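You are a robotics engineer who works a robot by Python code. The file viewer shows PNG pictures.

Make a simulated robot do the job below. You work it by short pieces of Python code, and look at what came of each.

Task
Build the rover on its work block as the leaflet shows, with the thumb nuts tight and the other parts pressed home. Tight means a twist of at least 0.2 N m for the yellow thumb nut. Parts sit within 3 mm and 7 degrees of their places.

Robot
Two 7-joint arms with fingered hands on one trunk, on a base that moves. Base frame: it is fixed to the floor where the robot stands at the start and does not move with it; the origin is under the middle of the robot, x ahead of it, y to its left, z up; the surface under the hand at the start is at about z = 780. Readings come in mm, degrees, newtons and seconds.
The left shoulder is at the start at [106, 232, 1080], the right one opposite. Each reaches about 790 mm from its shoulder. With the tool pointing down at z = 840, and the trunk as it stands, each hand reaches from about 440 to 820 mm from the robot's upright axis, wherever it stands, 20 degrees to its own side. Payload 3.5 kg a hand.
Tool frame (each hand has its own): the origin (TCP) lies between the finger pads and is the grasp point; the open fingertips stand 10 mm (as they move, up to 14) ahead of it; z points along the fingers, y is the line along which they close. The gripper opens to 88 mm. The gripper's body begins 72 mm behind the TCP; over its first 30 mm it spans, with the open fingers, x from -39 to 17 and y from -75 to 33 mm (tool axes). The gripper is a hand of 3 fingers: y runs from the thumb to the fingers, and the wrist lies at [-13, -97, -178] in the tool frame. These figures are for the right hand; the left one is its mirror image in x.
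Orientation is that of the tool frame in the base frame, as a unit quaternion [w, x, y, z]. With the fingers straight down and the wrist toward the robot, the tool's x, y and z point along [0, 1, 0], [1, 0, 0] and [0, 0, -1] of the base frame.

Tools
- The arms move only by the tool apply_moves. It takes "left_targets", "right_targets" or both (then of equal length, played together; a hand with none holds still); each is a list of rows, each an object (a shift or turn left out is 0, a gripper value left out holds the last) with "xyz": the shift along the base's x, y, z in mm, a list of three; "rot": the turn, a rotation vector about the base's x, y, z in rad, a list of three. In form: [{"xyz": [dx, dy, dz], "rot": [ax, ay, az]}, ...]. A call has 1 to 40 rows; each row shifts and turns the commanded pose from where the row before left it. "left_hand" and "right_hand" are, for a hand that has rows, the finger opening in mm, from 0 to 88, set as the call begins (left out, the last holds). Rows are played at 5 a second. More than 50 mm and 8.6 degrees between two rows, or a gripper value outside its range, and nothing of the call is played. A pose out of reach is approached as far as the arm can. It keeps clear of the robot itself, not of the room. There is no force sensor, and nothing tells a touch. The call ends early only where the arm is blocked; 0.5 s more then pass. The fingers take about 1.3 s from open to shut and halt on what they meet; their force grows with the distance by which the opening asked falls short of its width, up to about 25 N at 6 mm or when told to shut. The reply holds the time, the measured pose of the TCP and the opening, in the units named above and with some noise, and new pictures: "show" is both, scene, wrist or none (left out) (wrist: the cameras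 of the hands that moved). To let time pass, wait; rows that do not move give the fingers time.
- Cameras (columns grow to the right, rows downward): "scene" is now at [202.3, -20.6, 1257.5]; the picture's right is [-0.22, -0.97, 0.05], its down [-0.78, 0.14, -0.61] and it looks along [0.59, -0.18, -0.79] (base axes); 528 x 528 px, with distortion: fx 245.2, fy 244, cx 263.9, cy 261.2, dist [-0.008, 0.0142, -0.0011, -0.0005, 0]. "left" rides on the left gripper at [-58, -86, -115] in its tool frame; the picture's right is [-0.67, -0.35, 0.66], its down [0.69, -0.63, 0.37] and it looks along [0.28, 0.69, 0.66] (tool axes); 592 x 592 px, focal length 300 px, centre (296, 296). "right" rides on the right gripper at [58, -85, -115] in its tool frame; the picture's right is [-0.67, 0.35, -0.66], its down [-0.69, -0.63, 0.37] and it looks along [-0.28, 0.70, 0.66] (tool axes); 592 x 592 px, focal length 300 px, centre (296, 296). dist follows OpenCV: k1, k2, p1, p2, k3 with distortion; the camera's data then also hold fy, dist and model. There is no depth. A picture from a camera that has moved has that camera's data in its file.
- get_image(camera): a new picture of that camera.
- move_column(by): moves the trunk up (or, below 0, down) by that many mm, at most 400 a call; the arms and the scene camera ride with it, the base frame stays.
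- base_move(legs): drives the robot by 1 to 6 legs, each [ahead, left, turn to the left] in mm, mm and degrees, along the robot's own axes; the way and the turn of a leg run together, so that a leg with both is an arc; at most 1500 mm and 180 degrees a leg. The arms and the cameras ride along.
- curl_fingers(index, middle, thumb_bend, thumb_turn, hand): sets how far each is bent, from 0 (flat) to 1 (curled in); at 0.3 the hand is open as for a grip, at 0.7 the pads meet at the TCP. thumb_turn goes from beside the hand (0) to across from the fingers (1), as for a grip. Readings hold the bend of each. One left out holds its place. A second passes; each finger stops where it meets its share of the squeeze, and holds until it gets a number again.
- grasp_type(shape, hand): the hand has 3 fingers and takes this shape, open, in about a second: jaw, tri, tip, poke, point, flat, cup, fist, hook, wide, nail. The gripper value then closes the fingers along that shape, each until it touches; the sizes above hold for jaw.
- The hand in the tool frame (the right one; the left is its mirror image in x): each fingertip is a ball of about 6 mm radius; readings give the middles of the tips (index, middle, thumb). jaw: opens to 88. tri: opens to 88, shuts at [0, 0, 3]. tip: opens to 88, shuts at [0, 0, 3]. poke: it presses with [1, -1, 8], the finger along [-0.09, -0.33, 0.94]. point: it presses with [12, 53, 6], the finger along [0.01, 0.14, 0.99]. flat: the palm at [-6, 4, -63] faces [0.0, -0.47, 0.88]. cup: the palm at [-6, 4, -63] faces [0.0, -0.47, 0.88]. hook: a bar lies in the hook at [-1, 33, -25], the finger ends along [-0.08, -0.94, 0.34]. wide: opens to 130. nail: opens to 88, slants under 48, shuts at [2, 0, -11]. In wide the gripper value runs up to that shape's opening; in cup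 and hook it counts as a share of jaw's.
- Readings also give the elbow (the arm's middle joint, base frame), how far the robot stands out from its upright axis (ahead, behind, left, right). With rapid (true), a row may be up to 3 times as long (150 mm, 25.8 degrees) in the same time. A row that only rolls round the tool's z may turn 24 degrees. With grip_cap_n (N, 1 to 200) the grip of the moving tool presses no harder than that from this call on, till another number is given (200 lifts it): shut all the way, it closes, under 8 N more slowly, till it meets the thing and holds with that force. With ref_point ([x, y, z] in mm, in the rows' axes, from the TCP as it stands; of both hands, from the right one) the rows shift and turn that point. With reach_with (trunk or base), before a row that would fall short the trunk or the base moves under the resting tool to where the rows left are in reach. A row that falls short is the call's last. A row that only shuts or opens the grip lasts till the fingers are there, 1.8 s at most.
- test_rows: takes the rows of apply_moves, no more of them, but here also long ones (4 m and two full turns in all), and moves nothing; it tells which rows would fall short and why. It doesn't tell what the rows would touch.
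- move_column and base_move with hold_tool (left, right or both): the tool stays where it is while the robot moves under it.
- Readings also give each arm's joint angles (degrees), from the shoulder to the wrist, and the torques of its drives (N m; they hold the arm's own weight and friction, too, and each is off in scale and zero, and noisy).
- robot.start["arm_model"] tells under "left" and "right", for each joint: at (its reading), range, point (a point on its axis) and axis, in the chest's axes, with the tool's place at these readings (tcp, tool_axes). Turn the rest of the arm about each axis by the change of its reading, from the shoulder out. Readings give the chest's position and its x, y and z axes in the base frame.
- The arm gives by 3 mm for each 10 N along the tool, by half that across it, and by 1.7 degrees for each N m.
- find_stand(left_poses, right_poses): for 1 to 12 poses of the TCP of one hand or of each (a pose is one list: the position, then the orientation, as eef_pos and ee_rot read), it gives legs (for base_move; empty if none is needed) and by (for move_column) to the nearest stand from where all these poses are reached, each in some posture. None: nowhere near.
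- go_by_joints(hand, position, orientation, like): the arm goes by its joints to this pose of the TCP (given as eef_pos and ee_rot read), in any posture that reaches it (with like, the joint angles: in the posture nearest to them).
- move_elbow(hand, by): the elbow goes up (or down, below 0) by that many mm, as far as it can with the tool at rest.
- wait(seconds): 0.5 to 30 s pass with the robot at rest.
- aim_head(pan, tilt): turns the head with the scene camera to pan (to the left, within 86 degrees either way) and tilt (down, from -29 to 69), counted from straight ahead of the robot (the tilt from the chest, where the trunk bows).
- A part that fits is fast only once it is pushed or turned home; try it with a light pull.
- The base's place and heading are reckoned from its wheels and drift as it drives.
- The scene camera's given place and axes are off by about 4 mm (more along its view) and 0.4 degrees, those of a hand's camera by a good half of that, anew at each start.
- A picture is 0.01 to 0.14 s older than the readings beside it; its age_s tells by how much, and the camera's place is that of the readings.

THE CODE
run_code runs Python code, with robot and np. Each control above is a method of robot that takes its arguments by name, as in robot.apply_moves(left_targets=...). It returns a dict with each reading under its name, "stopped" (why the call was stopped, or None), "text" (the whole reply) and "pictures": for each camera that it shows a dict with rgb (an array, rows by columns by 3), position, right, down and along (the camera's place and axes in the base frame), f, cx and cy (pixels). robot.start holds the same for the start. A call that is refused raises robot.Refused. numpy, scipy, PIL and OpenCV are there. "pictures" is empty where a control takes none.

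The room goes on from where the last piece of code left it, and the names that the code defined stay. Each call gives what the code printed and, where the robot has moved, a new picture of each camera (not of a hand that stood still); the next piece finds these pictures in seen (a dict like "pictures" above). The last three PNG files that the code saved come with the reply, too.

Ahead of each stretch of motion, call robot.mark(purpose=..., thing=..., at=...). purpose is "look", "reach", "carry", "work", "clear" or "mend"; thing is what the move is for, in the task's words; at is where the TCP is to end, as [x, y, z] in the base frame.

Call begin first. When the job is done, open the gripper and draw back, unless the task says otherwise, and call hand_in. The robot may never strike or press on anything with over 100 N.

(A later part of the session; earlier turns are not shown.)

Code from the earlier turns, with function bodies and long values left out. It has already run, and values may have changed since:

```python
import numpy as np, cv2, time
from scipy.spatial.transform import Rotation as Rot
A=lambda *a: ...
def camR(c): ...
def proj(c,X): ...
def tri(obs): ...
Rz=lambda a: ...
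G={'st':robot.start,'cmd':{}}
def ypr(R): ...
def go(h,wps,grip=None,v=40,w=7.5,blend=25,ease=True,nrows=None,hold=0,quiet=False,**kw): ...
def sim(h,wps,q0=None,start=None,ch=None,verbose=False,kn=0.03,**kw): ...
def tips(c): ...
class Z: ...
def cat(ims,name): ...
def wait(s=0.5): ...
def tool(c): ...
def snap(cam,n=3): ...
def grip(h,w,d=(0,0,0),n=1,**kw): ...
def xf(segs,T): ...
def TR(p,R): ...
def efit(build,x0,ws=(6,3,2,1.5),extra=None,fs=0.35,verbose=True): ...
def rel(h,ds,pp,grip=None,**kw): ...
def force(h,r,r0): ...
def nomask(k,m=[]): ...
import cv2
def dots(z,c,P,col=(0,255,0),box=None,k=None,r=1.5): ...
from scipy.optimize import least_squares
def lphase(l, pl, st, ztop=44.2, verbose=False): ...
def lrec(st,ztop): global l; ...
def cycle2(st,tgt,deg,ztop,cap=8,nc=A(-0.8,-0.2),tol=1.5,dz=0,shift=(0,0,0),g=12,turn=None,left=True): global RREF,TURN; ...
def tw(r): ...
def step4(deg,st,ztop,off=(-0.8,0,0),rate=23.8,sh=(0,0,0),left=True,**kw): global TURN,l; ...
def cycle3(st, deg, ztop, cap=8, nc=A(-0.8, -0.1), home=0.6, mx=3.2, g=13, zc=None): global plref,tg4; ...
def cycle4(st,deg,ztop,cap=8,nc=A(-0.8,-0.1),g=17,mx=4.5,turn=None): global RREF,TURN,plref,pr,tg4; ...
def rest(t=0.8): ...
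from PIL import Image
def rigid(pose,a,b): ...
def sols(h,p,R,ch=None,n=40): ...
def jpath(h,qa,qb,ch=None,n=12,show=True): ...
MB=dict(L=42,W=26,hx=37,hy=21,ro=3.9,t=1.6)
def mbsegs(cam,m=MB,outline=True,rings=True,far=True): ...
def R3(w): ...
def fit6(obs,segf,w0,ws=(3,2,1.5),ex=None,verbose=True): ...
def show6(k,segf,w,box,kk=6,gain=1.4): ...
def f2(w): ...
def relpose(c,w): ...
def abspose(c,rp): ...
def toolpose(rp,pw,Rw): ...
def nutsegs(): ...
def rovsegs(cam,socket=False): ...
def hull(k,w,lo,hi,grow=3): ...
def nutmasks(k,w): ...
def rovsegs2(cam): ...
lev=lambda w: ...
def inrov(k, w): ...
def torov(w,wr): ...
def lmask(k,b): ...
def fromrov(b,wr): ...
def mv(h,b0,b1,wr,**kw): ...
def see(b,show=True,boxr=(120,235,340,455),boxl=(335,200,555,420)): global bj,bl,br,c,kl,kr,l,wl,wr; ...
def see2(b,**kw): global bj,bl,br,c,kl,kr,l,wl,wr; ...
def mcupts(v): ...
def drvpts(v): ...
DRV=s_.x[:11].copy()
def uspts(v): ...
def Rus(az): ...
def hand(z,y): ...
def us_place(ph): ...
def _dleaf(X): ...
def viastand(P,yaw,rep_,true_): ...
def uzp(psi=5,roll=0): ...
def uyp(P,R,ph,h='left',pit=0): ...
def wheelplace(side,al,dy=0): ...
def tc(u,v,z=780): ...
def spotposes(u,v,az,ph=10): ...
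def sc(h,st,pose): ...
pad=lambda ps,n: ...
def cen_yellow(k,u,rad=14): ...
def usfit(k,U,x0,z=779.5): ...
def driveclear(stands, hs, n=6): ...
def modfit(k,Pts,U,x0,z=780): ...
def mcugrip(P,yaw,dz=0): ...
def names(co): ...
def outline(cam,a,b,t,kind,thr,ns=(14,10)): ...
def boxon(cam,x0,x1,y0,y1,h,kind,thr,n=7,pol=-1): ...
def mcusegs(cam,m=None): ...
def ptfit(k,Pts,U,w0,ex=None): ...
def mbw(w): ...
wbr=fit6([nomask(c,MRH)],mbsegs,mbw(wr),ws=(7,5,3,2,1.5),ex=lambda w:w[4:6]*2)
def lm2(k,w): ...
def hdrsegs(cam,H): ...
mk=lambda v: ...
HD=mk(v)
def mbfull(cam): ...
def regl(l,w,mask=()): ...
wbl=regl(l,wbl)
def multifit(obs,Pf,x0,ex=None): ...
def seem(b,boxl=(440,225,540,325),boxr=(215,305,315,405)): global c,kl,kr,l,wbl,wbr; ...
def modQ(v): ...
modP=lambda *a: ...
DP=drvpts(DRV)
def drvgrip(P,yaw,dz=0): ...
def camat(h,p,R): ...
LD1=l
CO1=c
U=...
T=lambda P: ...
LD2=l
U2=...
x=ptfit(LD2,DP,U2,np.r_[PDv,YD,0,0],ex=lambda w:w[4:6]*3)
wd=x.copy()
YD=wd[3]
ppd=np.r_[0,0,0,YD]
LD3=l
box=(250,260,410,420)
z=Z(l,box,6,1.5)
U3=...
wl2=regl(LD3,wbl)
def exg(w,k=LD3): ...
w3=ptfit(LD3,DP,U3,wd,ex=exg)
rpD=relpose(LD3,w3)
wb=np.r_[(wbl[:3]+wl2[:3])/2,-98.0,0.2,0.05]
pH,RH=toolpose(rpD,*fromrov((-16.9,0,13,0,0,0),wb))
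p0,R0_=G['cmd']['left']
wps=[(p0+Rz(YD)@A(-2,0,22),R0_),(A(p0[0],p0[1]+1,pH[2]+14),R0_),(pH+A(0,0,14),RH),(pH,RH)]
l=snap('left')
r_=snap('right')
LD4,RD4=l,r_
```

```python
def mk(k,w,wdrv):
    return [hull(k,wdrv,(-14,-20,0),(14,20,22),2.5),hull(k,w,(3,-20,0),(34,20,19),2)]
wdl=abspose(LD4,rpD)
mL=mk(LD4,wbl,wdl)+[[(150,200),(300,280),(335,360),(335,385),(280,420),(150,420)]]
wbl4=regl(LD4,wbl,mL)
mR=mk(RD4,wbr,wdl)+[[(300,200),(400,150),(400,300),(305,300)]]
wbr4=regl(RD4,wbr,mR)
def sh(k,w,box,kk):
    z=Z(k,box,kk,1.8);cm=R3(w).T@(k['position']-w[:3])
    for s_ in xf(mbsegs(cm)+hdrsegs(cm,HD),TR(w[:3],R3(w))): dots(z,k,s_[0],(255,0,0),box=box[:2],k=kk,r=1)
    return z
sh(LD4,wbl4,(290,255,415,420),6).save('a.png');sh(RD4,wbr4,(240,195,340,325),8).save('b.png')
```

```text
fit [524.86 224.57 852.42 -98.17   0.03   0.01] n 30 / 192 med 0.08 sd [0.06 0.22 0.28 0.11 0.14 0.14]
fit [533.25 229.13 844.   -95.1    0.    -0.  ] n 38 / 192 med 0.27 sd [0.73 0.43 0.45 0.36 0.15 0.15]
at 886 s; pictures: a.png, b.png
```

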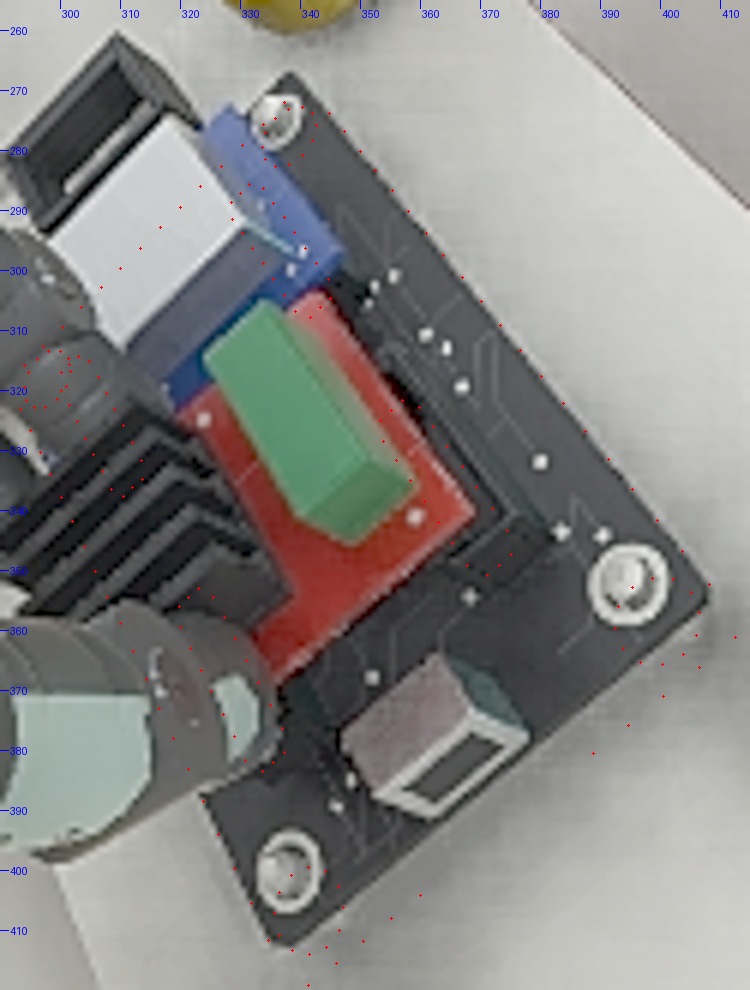

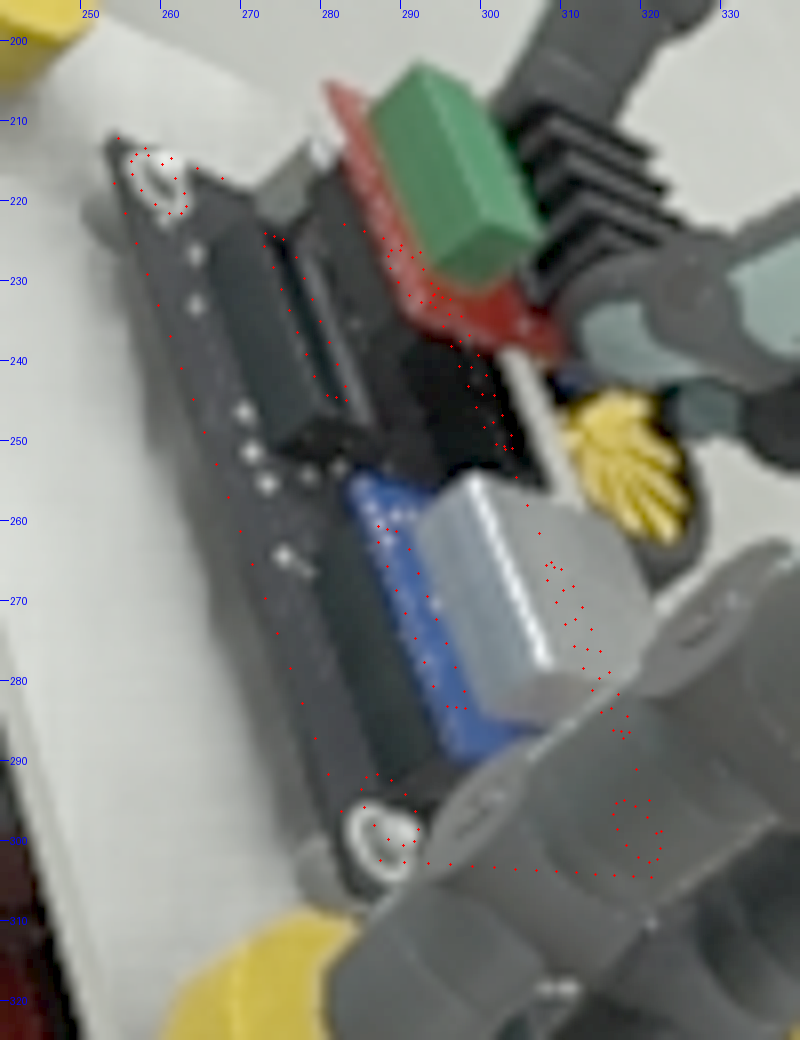

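```python
hx,hy=MB['hx'],MB['hy']
PB={'a':(-hx,-hy,0),'b':(-hx,hy,0),'c':(hx,-hy,0)}
w0=ptfit(LD4,PB,{'a':(394.7,352.3),'b':(338.2,400.2),'c':(336,275.2)},wbl,ex=lambda w:w[4:6]*2)
def regb(k,w,mask,ws=(2,1.5,1.2),hd=True):
    k2=nomask(k,list(mask));cm=R3(w).T@(k['position']-w[:3]);S1=mbsegs(cm);S2=hdrsegs(cm,HD)[:4] if hd else []
    return efit(lambda w:[(k2,xf(S1+S2,TR(w[:3],R3(w))))],w,ws=ws,extra=lambda w:w[4:6]*2)
mL=[[(150,200),(300,262),(330,270),(330,283),(350,298),(371,340),(336,372),(335,383),(280,420),(150,420)],[(345,376),(364,362),(381,378),(362,394)]]
wbl4=regb(LD4,w0,mL)
RD4c=dict(RD4);
for n in('position','right','down','along'):RD4c[n]=CO1[n]
w0=ptfit(RD4c,PB,{'a':(259.7,217.8),'c':(288,300)},wbr,ex=lambda w:np.r_[w[4:6]*2,(w[:3]-wbr[:3])*0.2,(w[3]-wbr[3])*0.5])
mR=[[(270,205),(330,195),(400,200),(400,320),(292,320),(292,293),(283,256),(290,240),(279,220),(270,222)]]
wbr4=regb(RD4c,w0,mR);print(wbr)
sh(LD4,wbl4,(290,255,415,420),6).save('a.png');sh(RD4c,wbr,(240,195,340,325),8).save('b.png')
```

```text
ptfit [524.52 219.89 851.45 -98.16   0.08   0.03] 0.23
fit [524.38 220.77 852.14 -98.19   0.1    0.12] n 72 / 132 med 0.17 sd [0.05 0.15 0.2  0.08 0.11 0.13]
ptfit [523.09 222.35 850.35 -97.17  -0.04   0.  ] 0.26
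fit [522.02 221.55 850.8  -97.6   -0.01   0.01] n 46 / 132 med 0.2 sd [0.58 0.34 0.38 0.24 0.14 0.15]
[523.57 223.12 851.31 -97.7   -0.21   0.19]
at 886 s; pictures: a.png, b.png
```

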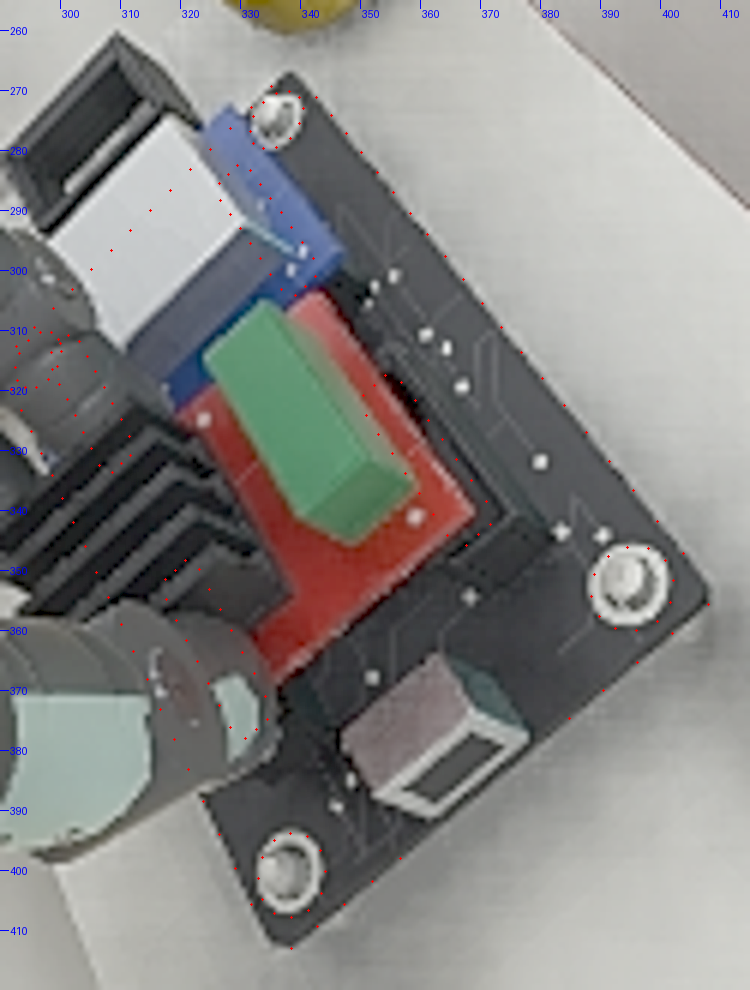

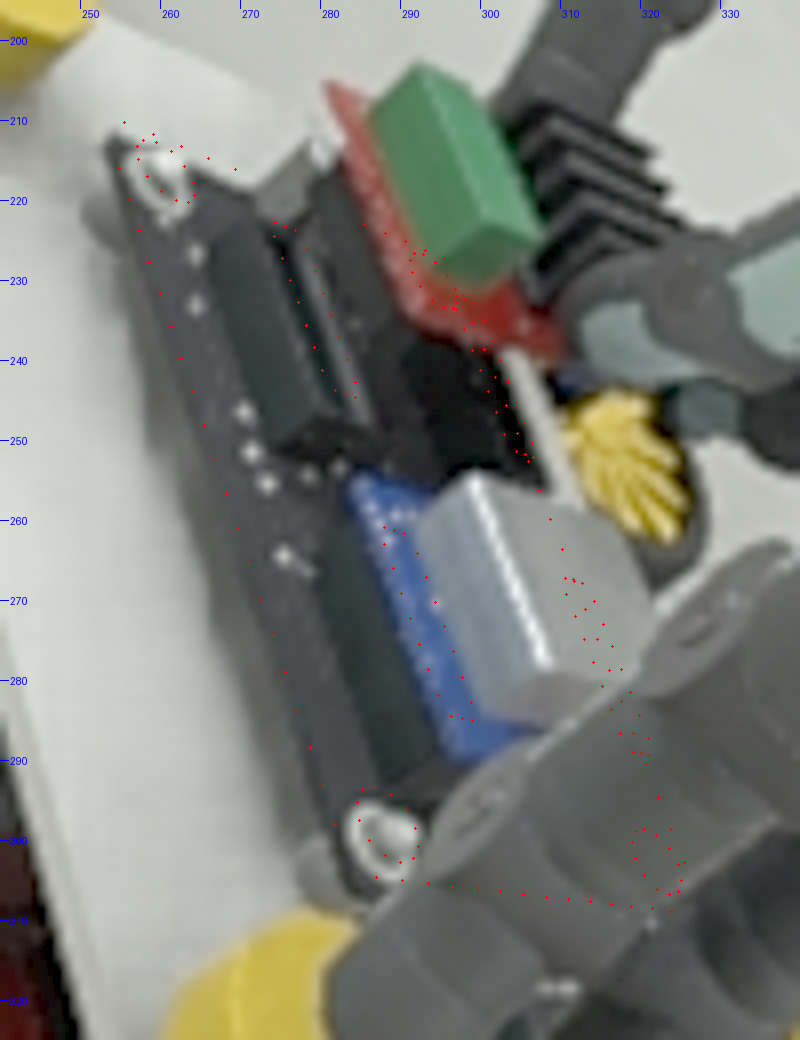

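```python
def shift(a,b,box):
    x0,y0,x1,y1=box;g=lambda k:np.float32(cv2.cvtColor(k['rgb'],cv2.COLOR_RGB2GRAY))
    A_,B_=g(a),g(b);M=np.eye(2,3,dtype=np.float32)
    cc,M=cv2.findTransformECC(A_[y0:y1,x0:x1],B_[y0:y1,x0:x1],M,cv2.MOTION_TRANSLATION,(3,100,1e-6),None,1);return M[:,2].round(2),round(cc,3)
for nm,b in (('nut',(212,165,256,210)),('ring',(245,205,270,235)),('can',(280,255,320,290)),('wheel',(312,240,335,270)),('shaft',(185,215,215,250))):
    print(nm,shift(CO1,RD4,b))
cat([Image.fromarray(CO1['rgb']),Image.fromarray(RD4['rgb'])],'a.png')
print(tool(CO1)[0],tool(RD4)[0])
z=sh(CO1,wbr,(240,195,340,325),8);z.save('b.png')
```

```text
nut (array([ 0.38, -0.25], dtype=float32), 0.883)
ring (array([ 0.39, -0.33], dtype=float32), 0.967)
can (array([0.24, 0.05], dtype=float32), 0.94)
Traceback (most recent call last):
  File "code554", line 6, in <module>
    print(nm,shift(CO1,RD4,b))
             ~~~~~^^^^^^^^^^^
  File "code554", line 4, in shift
    cc,M=cv2.findTransformECC(A_[y0:y1,x0:x1],B_[y0:y1,x0:x1],M,cv2.MOTION_TRANSLATION,(3,100,1e-6),None,1);return M[:,2].round(2),round(cc,3)
         ~~~~~~~~~~~~~~~~~~~~^^^^^^^^^^^^^^^^^^^^^^^^^^^^^^^^^^^^^^^^^^^^^^^^^^^^^^^^^^^^^^^^^^^^^^^^^^^^^^
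cv2.error: OpenCV(4.12.0) /io/opencv/modules/video/src/ecc.cpp:589: error: (-7:Iterations do not converge) The algorithm stopped before its convergence. The correlation is going to be minimized. Images may be uncorrelated or non-overlapped in function 'findTransformECC'
at 886 s; pictures: none, as the robot has not moved
```

```python
cat([Image.fromarray(CO1['rgb']),Image.fromarray(RD4['rgb'])],'a.png')
print(tool(CO1)[0],tool(RD4)[0])
cat([sh(CO1,wbr,(240,195,340,325),6).im,sh(RD4c,wbr4,(240,195,340,325),6).im],'b.png')
```

```text
[446.76 149.6  871.57] [446.77 149.63 871.09]
at 886 s; pictures: a.png, b.png
```

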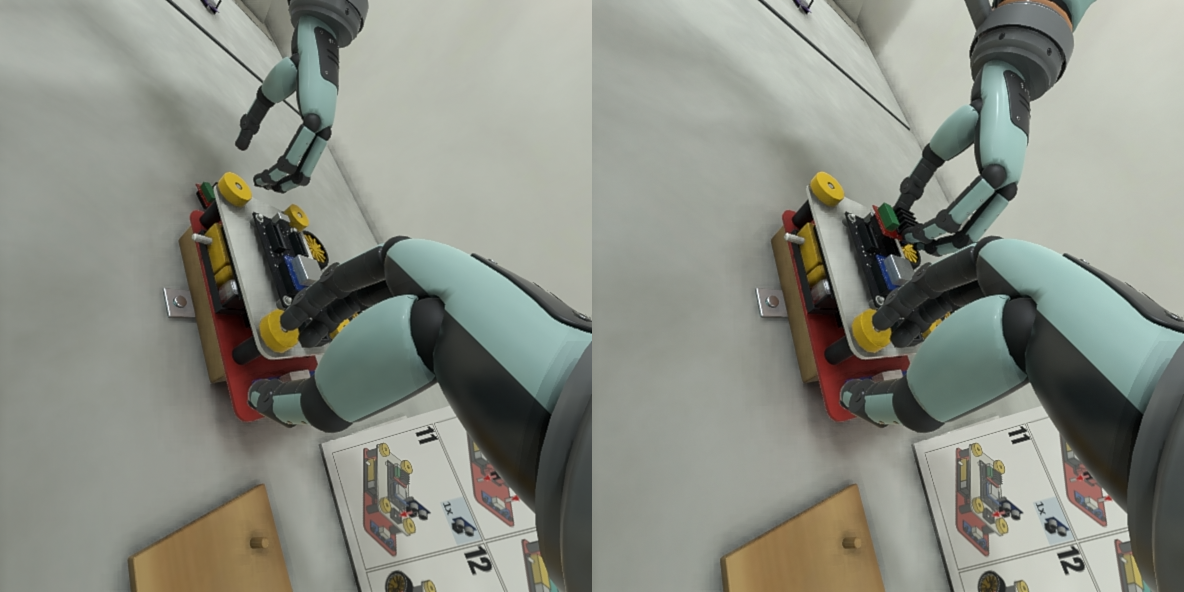

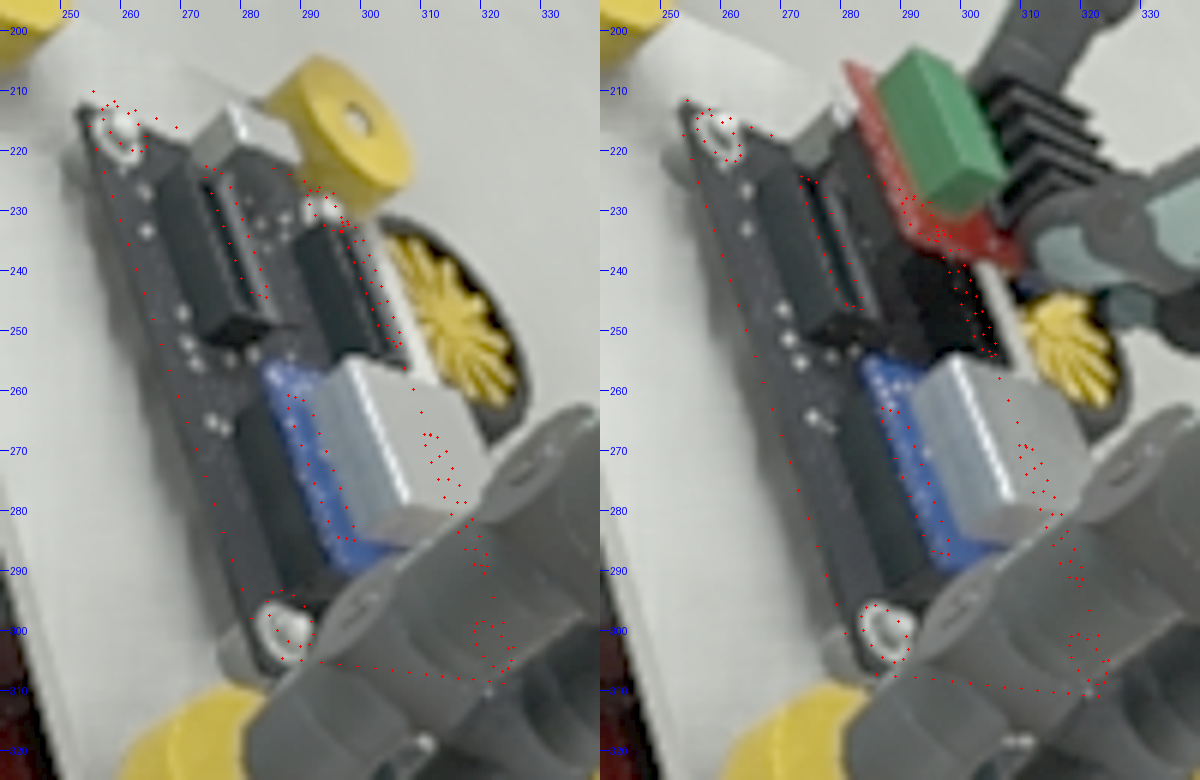

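```python
mC=[[(270,205),(290,205),(290,226),(270,222)],[(283,254),(330,258),(400,250),(400,330),(292,330),(292,293)],[(288,236),(296,232),(306,254),(295,258)]]
w0=ptfit(CO1,PB,{'a':(259.3,218.1),'b':(293.5,231),'c':(287.5,300.2)},wbr4,ex=lambda w:np.r_[w[4:6]*2])
wc=regb(CO1,w0,mC)
wbr4=wc.copy()
KR=inrov(RD4c,wbr4);KR['cx']=KR['cx']+0.35;KR['cy']=KR['cy']-0.25
KL=inrov(LD4,wbl4)
UL={'bnf':(343,302.8),'bnr':(369.2,339.8),'hnf':(313,322.7),'hff':(288,345.5),'gnf':(334,304.8),'gff':(324,314.5),'gnr':(350.5,330.3),'gfr':(339.5,340.5),'gfr0':(348.3,345.6),'gnr0':(359.3,335.7),'hnr0':(339,353.3),'hnr':(326,346.3)}
UR={'bnr':(280.7,204.8),'bnf':(292,233.2),'gnr':(292.5,202.7),'gnf':(301.3,223.3),'gff':(308,225),'gfr':(299,205.5),'gnr0':(286.2,208.7),'gnf0':(294.3,228.5),'hnr':(309,208.5),'hfr':(322,214)}
for n in UL:
    if n in UR: X,e=tri([(KL,UL[n]),(KR,UR[n])]);print(n,X.round(1),e)
b=multifit([(KL,UL),(KR,UR)],lambda x:DP,A(-16.9,0,13,0,0,0));print(G['res'].round(1))
zl=Z(KL,(280,290,390,400),7,1.6);zr=Z(KR,(260,190,340,270),9.6,1.9)
for z in (zl,zr):
    for n,p in DP.items(): z.dot(b[:3]+R3(b)@A(p))
zl.save('a.png');zr.save('b.png')
```

```text
ptfit [522.54 222.1  850.44 -97.27  -0.     0.08] 0.36
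fit [521.95 221.53 850.4  -97.72  -0.03   0.06] n 51 / 132 med 0.25 sd [0.55 0.31 0.36 0.19 0.13 0.14]
bnf [ -6.6 -18.7  21.6] [0.2, 0.1]
bnr [-34.1 -18.2  20.5] [0.4, 0.3]
gnf [-10.5 -15.9  29.7] [0.4, 0.3]
gff [-11.   -8.7  30.4] [0.5, 0.4]
gnr [-29.7 -16.   29.5] [0.1, 0.1]
gfr [-29.9  -8.7  29.8] [0.0, 0.0]
gnr0 [-29.9 -15.8  22.4] [0.5, 0.3]
hnr [-28.2  -1.5  32.2] [1.7, 1.0]
multifit [-20.15   1.    11.5   -0.3   -0.2   -2.27] rms 1.03 max 2.8
[-0.2  0.1 -1.1 -0.4 -1.9 -2.1 -1.  -0.2 -0.5 -0.3 -0.1 -0.2 -0.1  0.1  0.1  0.2  2.1  0.2  1.7  0.2  2.1  0.4 -1.1  0.5  0.4 -0.9  0.3  0.6  0.4
 -0.8 -0.2 -0.5 -0.8  0.9 -0.  -0.  -1.8  0.5 -2.1  1.4 -1.  -2.8  0.   0.3]
at 886 s; pictures: a.png, b.png
```

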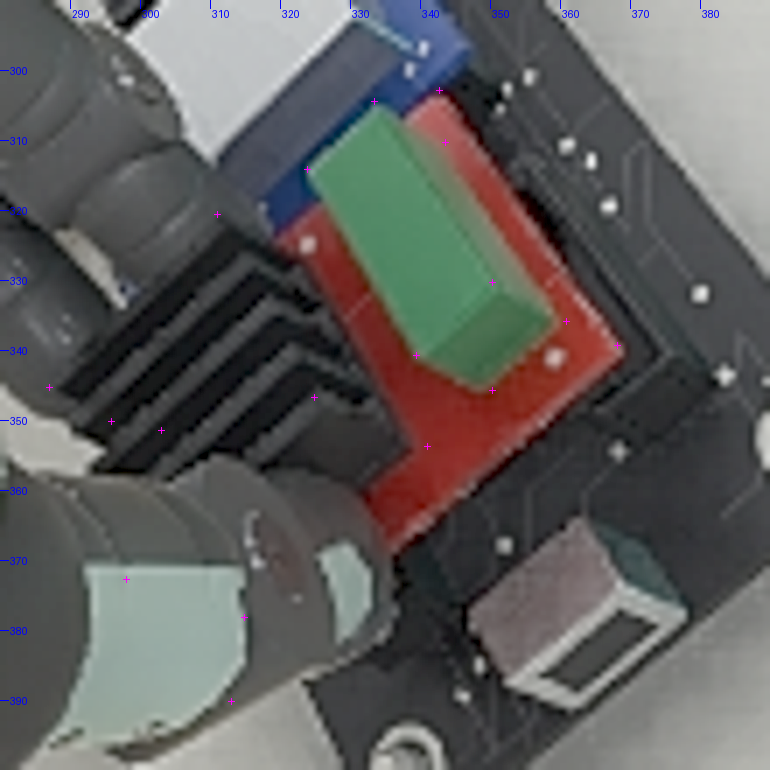

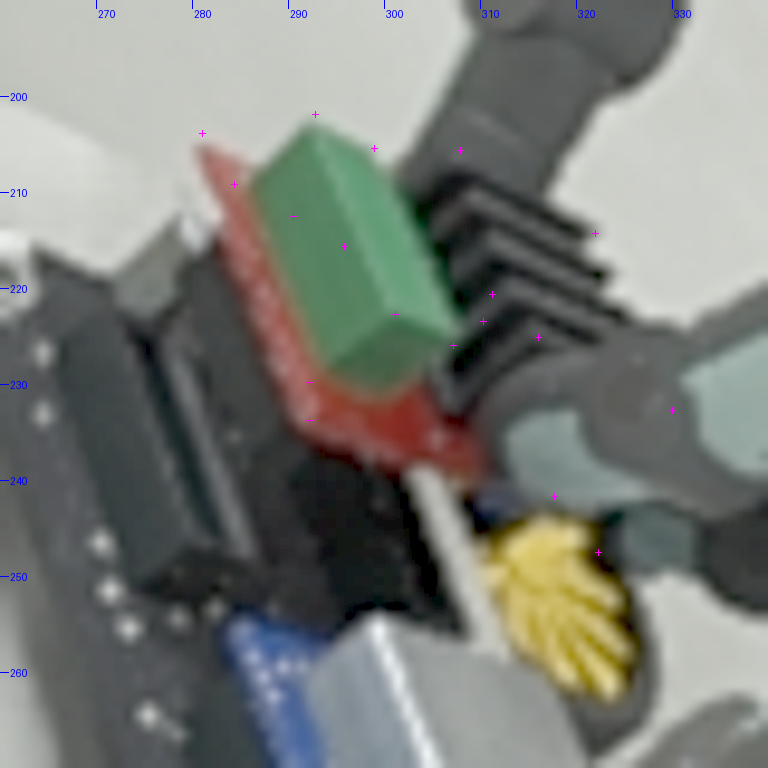

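```python
def lres(k,a,b_,u):
    pa,pb=proj(k,a),proj(k,b_);d=(pb-pa)/np.linalg.norm(pb-pa);v=A(u)-pa;return d[0]*v[1]-d[1]*v[0]
def jf(x):
    P=drvpts(x[:11]);o=[];xa=x[11:15];xb=x[15:19];b=x[19:25]
    for k,UU,w in ((LD1,U,np.r_[xa,0,0]),(LD2,U2,np.r_[xb,0,0]),(KL,UL,b),(KR,UR,b)):
        o+= [proj(k,w[:3]+R3(w)@A(P[n]))-A(u) for n,u in UU.items()]
    T=lambda n:b[:3]+R3(b)@A(P[n])
    o.append([lres(KL,T('bnr'),T('bfr'),(335.7,368.3)),lres(KL,T('bnf'),T('bff'),(319.3,324)),lres(KR,T('bnf'),T('bff'),(310,239))*0.5])
    o.append([(x[2]-9.1)*10,(xa[2]-779.5)*0.2,(xb[2]-779.5)*0.2,(xa[3]-xb[3])*0.5,(x[1]-19.6)*1.5])
    return np.concatenate(o)
s_=least_squares(jf,np.r_[DRV,544.1,339,779.9,-82.4,544.6,339.4,778.2,-82.5,b],loss='soft_l1',f_scale=0.5)
print(s_.x[:11].round(2),s_.x[11:19].round(1),s_.x[19:].round(2),np.sqrt(np.mean(s_.fun**2)).round(2));print(s_.fun.round(1))
print(np.sqrt(np.diag(np.linalg.inv(s_.jac.T@s_.jac)))[19:].round(2)*0.4)
DRV2=s_.x[:11];DP2=drvpts(DRV2);bD=s_.x[19:]
```

```text
[ 13.97  19.59   9.1    8.99  -3.44  15.81  20.46   9.37 -17.19  -9.83  17.25] [542.9 340.3 783.  -82.5 542.7 341.6 782.1 -82.9] [-20.1    1.18  12.56  -0.28  -1.    -0.03] 0.55
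[-0.2 -0.6  0.4  0.  -0.3 -0.3  0.6  0.6  0.3  0.8 -0.  -0.1 -0.1  0.2 -0.2 -0.  -0.2 -0.3 -0.  -1.  -0.2 -0.2  0.   0.8  0.2 -0.  -0.2  0.2  0.1
 -0.2 -0.1  0.2 -0.5 -0.3  0.1 -0.   0.3  0.4  0.1 -0.3  0.1  0.3 -0.6 -0.2 -1.  -0.4 -1.  -1.3 -0.6 -0.3 -0.   0.4 -0.   0.4  0.1  0.1 -0.1  0.1
  0.6 -0.   0.5  0.1  0.4 -0.1 -0.4  0.3  0.4 -1.1  0.7  0.1  0.2 -0.3 -0.4 -1.1 -0.8  0.2  0.   0.2 -1.1  0.7 -1.4  0.6 -1.5 -2.3 -0.   0.  -0.3
  0.5 -0.6  0.   0.7  0.5  0.2 -0. ]
[0.21 0.23 0.19 0.32 0.59 0.54]
at 886 s; pictures: none, as the robot has not moved
```

```python
r=mv('left',bD,A(-16.9,0,8.4,0,0,0),wbl4,v=8,grip_cap_n=10)
l=snap('left');r_=snap('right');LD5,RD5=l,r_
def fixR(k,ref=RD4,boxes=((212,165,250,200),(245,205,268,235),(275,290,292,310))):
    d=np.mean([shift(ref,k,b)[0] for b in boxes],0);print('R shift',d)
    K=dict(KR);K['rgb']=k['rgb'];K['cx']=KR['cx']+d[0];K['cy']=KR['cy']+d[1];return K
KR5=fixR(RD5)
mL=[[(150,200),(300,262),(336,280),(354,300),(372,340),(336,372),(335,383),(280,420),(150,420)],[(343,376),(364,360),(383,378),(362,397)]]
wbl5=regb(LD5,wbl4,mL,ws=(3,2,1.5,1.2));KL5=inrov(LD5,wbl5)
sh(LD5,wbl5,(290,255,415,420),6).save('a.png');Z(KR5,(255,195,335,275),12,2.2).save('b.png')
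```

```text
t=886.2 left p=[533.4 237.7 876. ] ypr=[-98.3   2.5  -0. ] err=[ 1.9  2.  -0.9] rerr=[0.  0.1 0.1] w=17.3 q=[82, 60, -61, 105, 116, -64, -4] stop=None
R shift [ 0.02 -0.13]
fit [524.54 220.87 851.04 -98.08   0.17   0.11] n 66 / 132 med 0.2 sd [0.05 0.15 0.21 0.08 0.11 0.13]
at 886 s; pictures: scene, left, a.png, b.png
```

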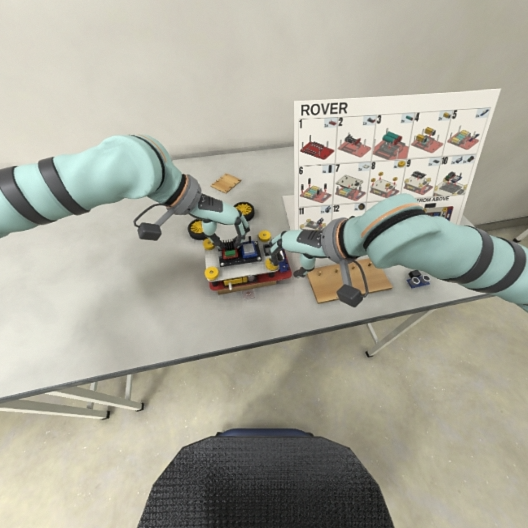

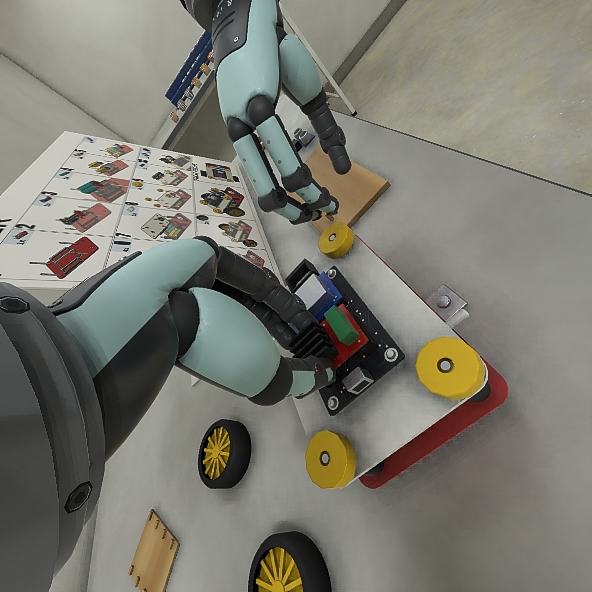

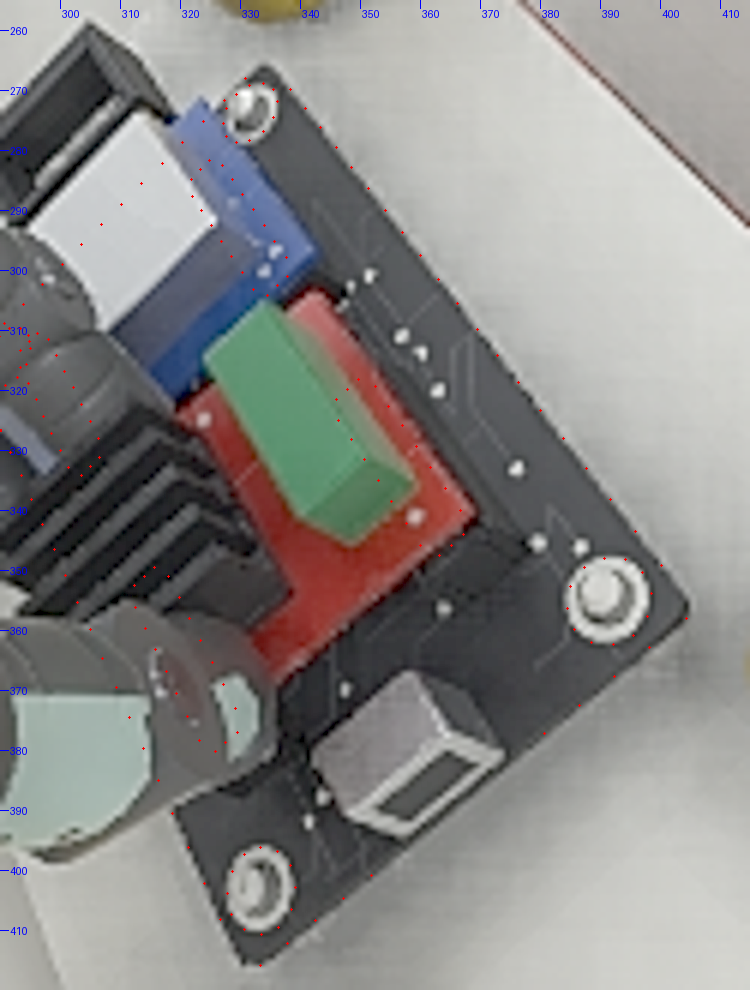

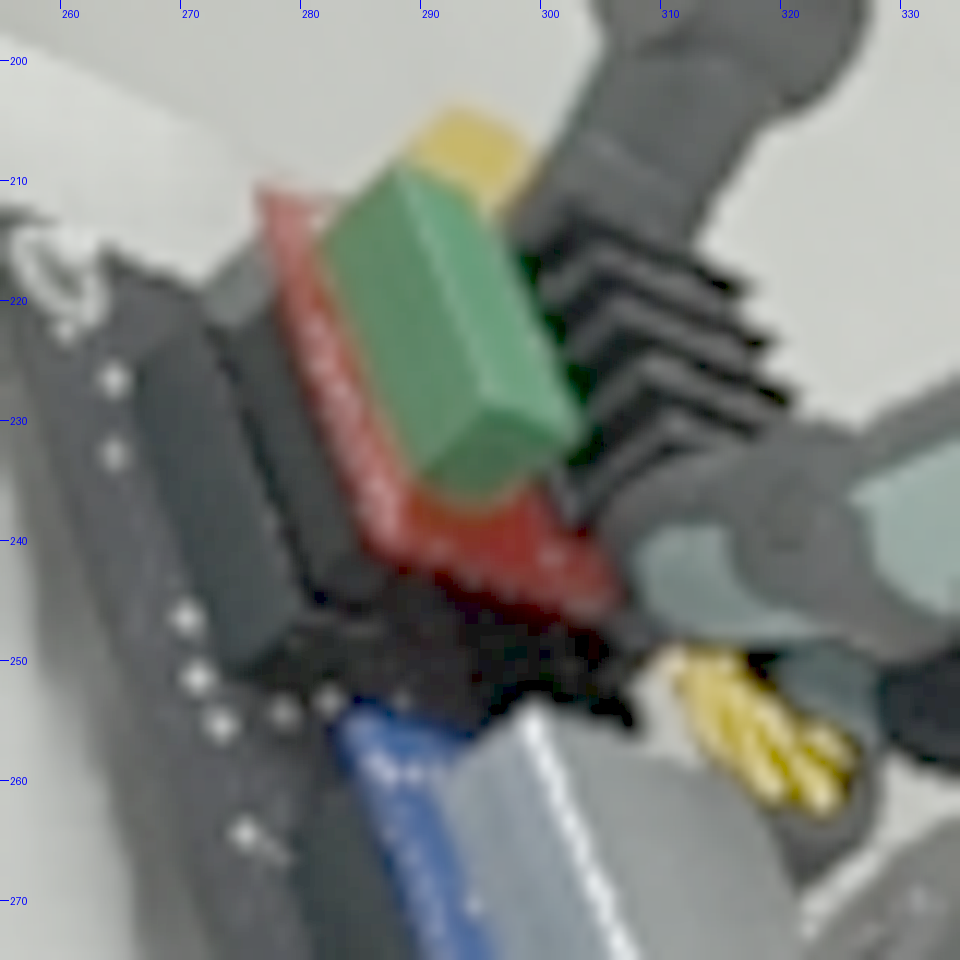

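```python
def trk(ref,k,box,d0):
    x0,y0,x1,y1=box;g=lambda k:np.float32(k['rgb'][...,1])-np.float32(k['rgb'][...,0])
    M=np.float32([[1,0,x0+d0[0]],[0,1,y0+d0[1]]])
    cc,M=cv2.findTransformECC(np.ascontiguousarray(g(ref)[y0:y1,x0:x1]),g(k),M,cv2.MOTION_AFFINE,(3,100,1e-6),None,1)
    return (lambda u:M@A(u[0]-x0-.5,u[1]-y0-.5,1)+.5),cc
f,cc=trk(RD4,RD5,(280,203,308,238),(-4.5,6));print(cc)
UR5={n:f(u) for n,u in UR.items() if n[0]!='h'};print({n:u.round(1) for n,u in UR5.items()})
print(shift(LD4,LD5,(322,305,360,345)))
UL_={n:u for n,u in UL.items()}
def relin(K,b): # part pose in camera frame
    C=camR(K);return C.T@(b[:3]-K['position']),C.T@R3(b)
def absin(K,rp):
    C=camR(K);return np.r_[K['position']+C@rp[0],Rot.from_matrix(C@rp[1]).as_euler('ZYX',degrees=True)]
rc=relin(KL,bD);b5=absin(KL5,rc);print('by left cam',b5.round(2))
b5b=multifit([(KL5,UL_),(KR5,UR5)],lambda x:DP2,b5,ex=lambda x:(x[3:]-b5[3:])*1)
z=Z(KR5,(262,200,322,262),15,2.6)
def boxl(z,b,x0,x1,y0,y1,z0,z1,col):
    T=lambda P:A(P)@R3(b).T+b[:3]
    for zz in (z0,z1): z.line(T([(x0,y0,zz),(x1,y0,zz),(x1,y1,zz),(x0,y1,zz),(x0,y0,zz)]),col)
    for xx in(x0,x1):
        for yy in (y0,y1): z.line(T([(xx,yy,z0),(xx,yy,z1)]),col)
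boxl(z,b5b,-9.4,9.4,-15.9,-11.7,0,7.5,(255,255,0,130));boxl(z,A(-16.9,0,0,0,0,0),-10.1,10.1,-16.3,-11.3,6.6,6.6,(0,255,255,150))
cat([z.im,Z(KR5,(262,200,322,262),15,2.6).im],'a.png')
```

```text
0.9914871558259507
{'bnr': array([276.4, 210.3]), 'bnf': array([287.2, 238.7]), 'gnr': array([288.6, 208.9]), 'gnf': array([297. , 229.5]), 'gff': array([303.9, 231.6]), 'gfr': array([295.2, 212. ]), 'gnr0': array([281.9, 214.4]), 'gnf0': array([289.7, 234.2])}
(array([-0.03,  0.03], dtype=float32), 0.918)
by left cam [-18.23  -0.06   8.11   0.13  -0.06   0.08]
multifit [-17.94   0.05   7.7    0.08   0.03  -0.11] rms 0.66 max 1.6
at 886 s; pictures: a.png
```

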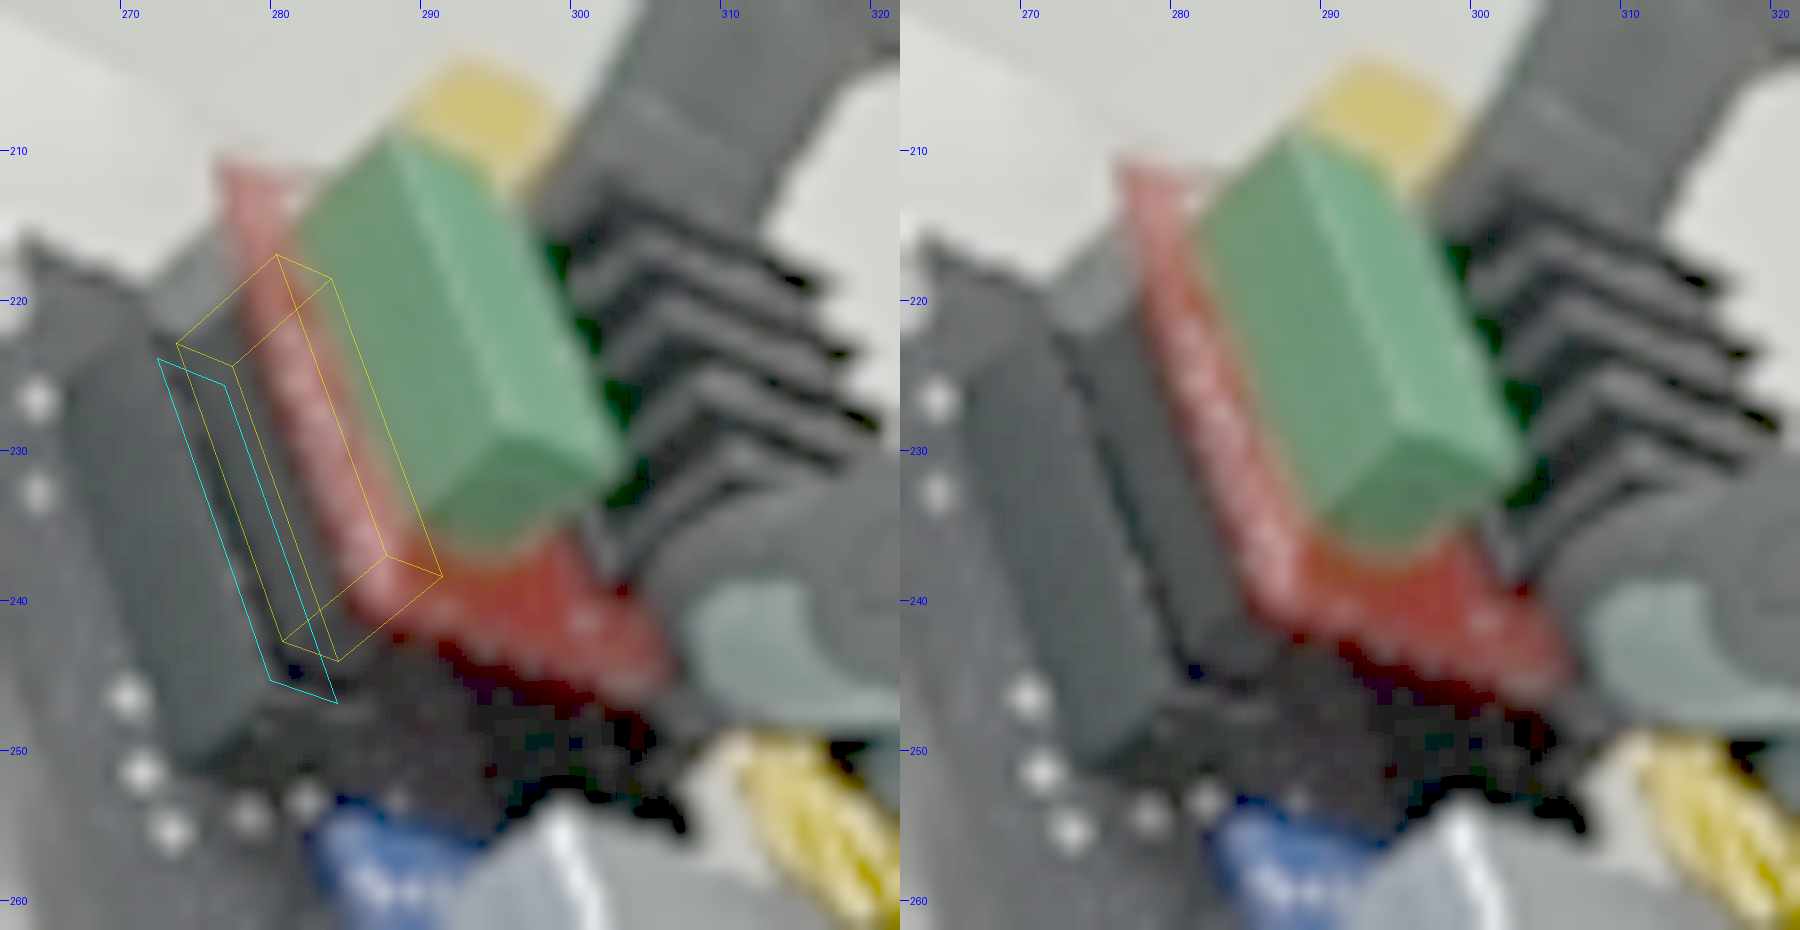

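```python
def measD(prevR,prevUR,d0,w0):
    l=snap('left');r_=snap('right');K=fixR(r_)
    w=regb(l,w0,mL,ws=(3,2,1.5,1.2));KLn=inrov(l,w);d=shift(LD4,l,(322,305,360,345));print('in-hand shift',d)
    bb=absin(KLn,rc);print('by left cam',bb.round(2))
    f,cc=trk(RD4,r_,(280,203,308,238),d0);URn={n:f(u) for n,u in UR.items() if n[0]!='h'};print('cc',round(cc,3),(f((295,220))-A(295,220)).round(1))
    b2=multifit([(KLn,{n:A(u)+d[0] for n,u in UL.items()}),(K,URn)],lambda x:DP2,bb,ex=lambda x:(x[3:]-bb[3:])*1)
    return l,r_,K,w,b2
r0=wait(0.5) if False else G['st']
robot.mark(purpose='work',thing='red motor driver',at=[533.2,236.6,868.5])
r=rel('left',[(1.25,0,0),(1.25,0,-1.2),(1.25,0,-3.2)],wbl5,grip_cap_n=10);print('F',force('left',r,r0));rA=r
l,r_,K6,wbl6,b6=measD(None,None,(-6.5,9),wbl5)
Z(K6,(255,195,335,275),12,2.4).save('a.png')
```

```text
t=886.9 left p=[533.6 235.4 876.7] ypr=[-98.3   2.6   0.1] err=[2.3 0.9 3. ] rerr=[-0.1 -0.1  0.2] w=17.3 q=[82, 59, -62, 105, 116, -64, -3] stop=None
F [-1.  -2.5 -4.2]
R shift [0.03 0.34]
fit [526.14 220.74 852.89 -98.01   0.09   0.11] n 67 / 132 med 0.15 sd [0.05 0.13 0.19 0.08 0.11 0.13]
in-hand shift (array([0.02, 0.45], dtype=float32), 0.904)
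by left cam [-15.82  -1.02   6.98   0.15  -0.07   0.25]
cc 0.99 [-5.2  8.2]
multifit [-16.28  -1.04   7.21   0.09   0.16  -0.01] rms 0.68 max 1.5
at 887 s; pictures: scene, a.png
```

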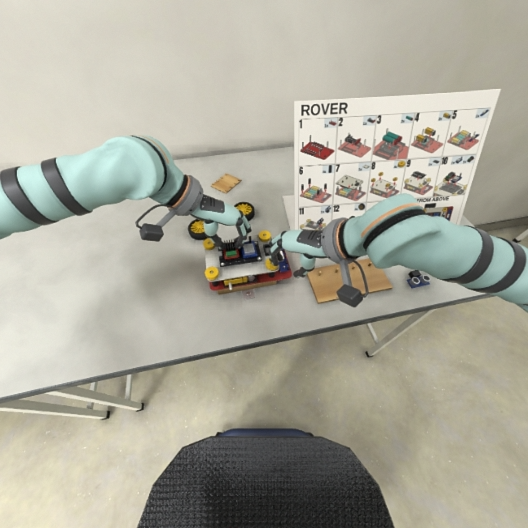

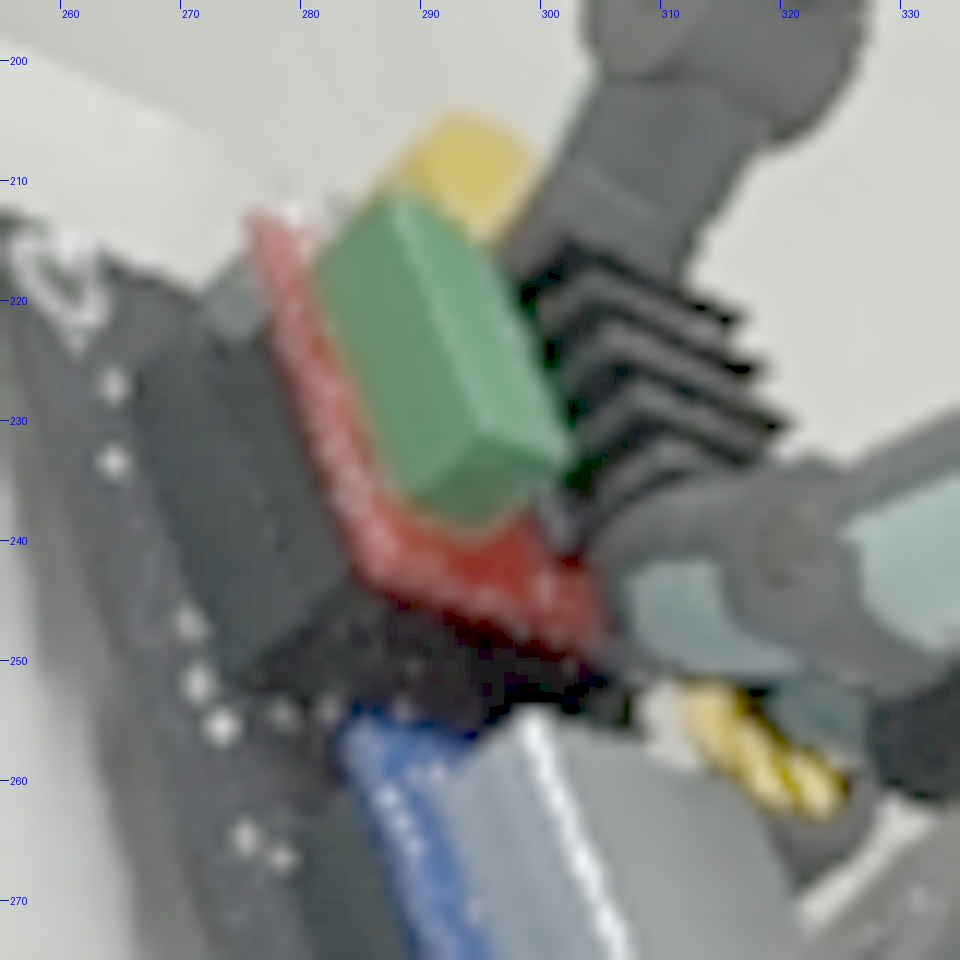

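```python
r=rel('left',[(0,0,2.2),(-0.6,1.0,2.2),(-0.6,1.0,1.0)],wbl5,grip_cap_n=10);print('F',force('left',r,r0))
l,r_,K6,wbl6,b6=measD(None,None,(-5.5,8),wbl6)
Z(K6,(255,195,335,275),12,2.4).save('a.png')
```

```text
t=887.8 left p=[533.3 235.2 877. ] ypr=[-98.3   2.6   0.1] err=[0.9 0.2 2.3] rerr=[-0.1 -0.1  0.2] w=17.3 q=[82, 59, -62, 105, 116, -64, -3] stop=None
F [-0.5 -1.4 -4.2]
R shift [-0.08  0.35]
fit [526.21 220.61 852.93 -98.01   0.1    0.11] n 68 / 132 med 0.21 sd [0.05 0.14 0.2  0.08 0.12 0.13]
in-hand shift (array([-0.12,  0.5 ], dtype=float32), 0.906)
by left cam [-15.66  -1.39   7.26   0.14  -0.09   0.24]
cc 0.992 [-5.2  8.1]
multifit [-16.05  -1.32   7.44   0.09   0.14  -0.03] rms 0.71 max 1.5
at 888 s; pictures: scene, a.png
```

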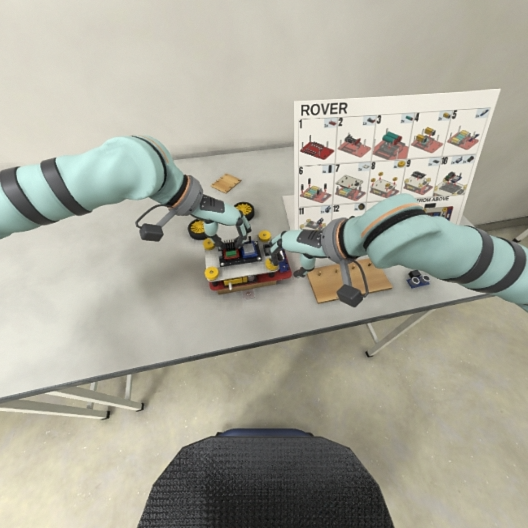

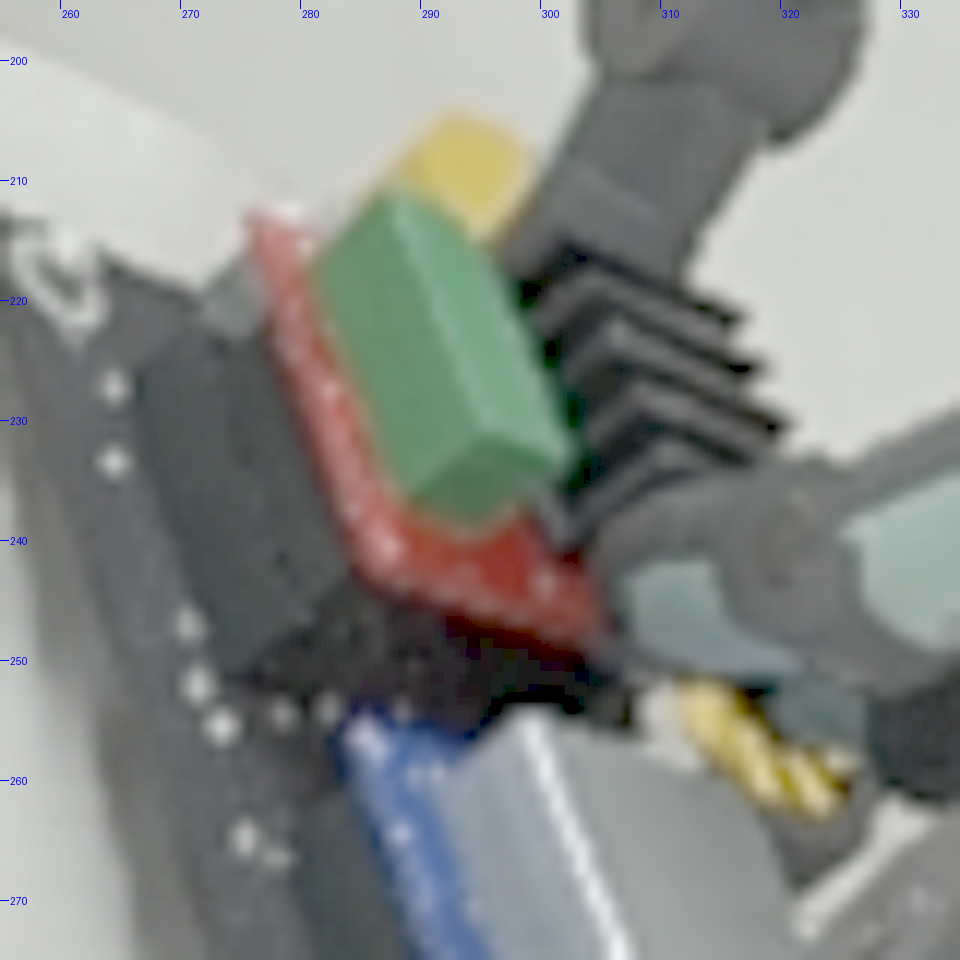

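```python
r=rel('left',[(0,0.2,3.0)],wbl5,grip_cap_n=10);print('F',force('left',r,r0));rB=r
l,r_,K6,wbl6,b6=measD(None,None,(-4.5,7),wbl6)
Z(K6,(255,195,335,275),12,2.4).save('a.png')
```

```text
t=888.2 left p=[534.8 236.2 877.7] ypr=[-98.4   2.5  -0.1] err=[2.2 1.2 0.1] rerr=[0.  0.1 0.1] w=17.3 q=[82, 60, -61, 105, 116, -64, -3] stop=None
F [-0.3  0.4  0.2]
R shift [-0.05 -0.26]
fit [526.04 221.   851.41 -98.15   0.08   0.09] n 71 / 132 med 0.21 sd [0.05 0.14 0.19 0.08 0.11 0.13]
in-hand shift (array([0.07, 0.44], dtype=float32), 0.935)
by left cam [-16.52   0.03   9.52   0.16   0.05   0.08]
cc 0.995 [-2.2  5.7]
multifit [-16.74   0.1    9.46   0.09   0.19  -0.15] rms 0.69 max 1.5
at 888 s; pictures: scene, a.png
```

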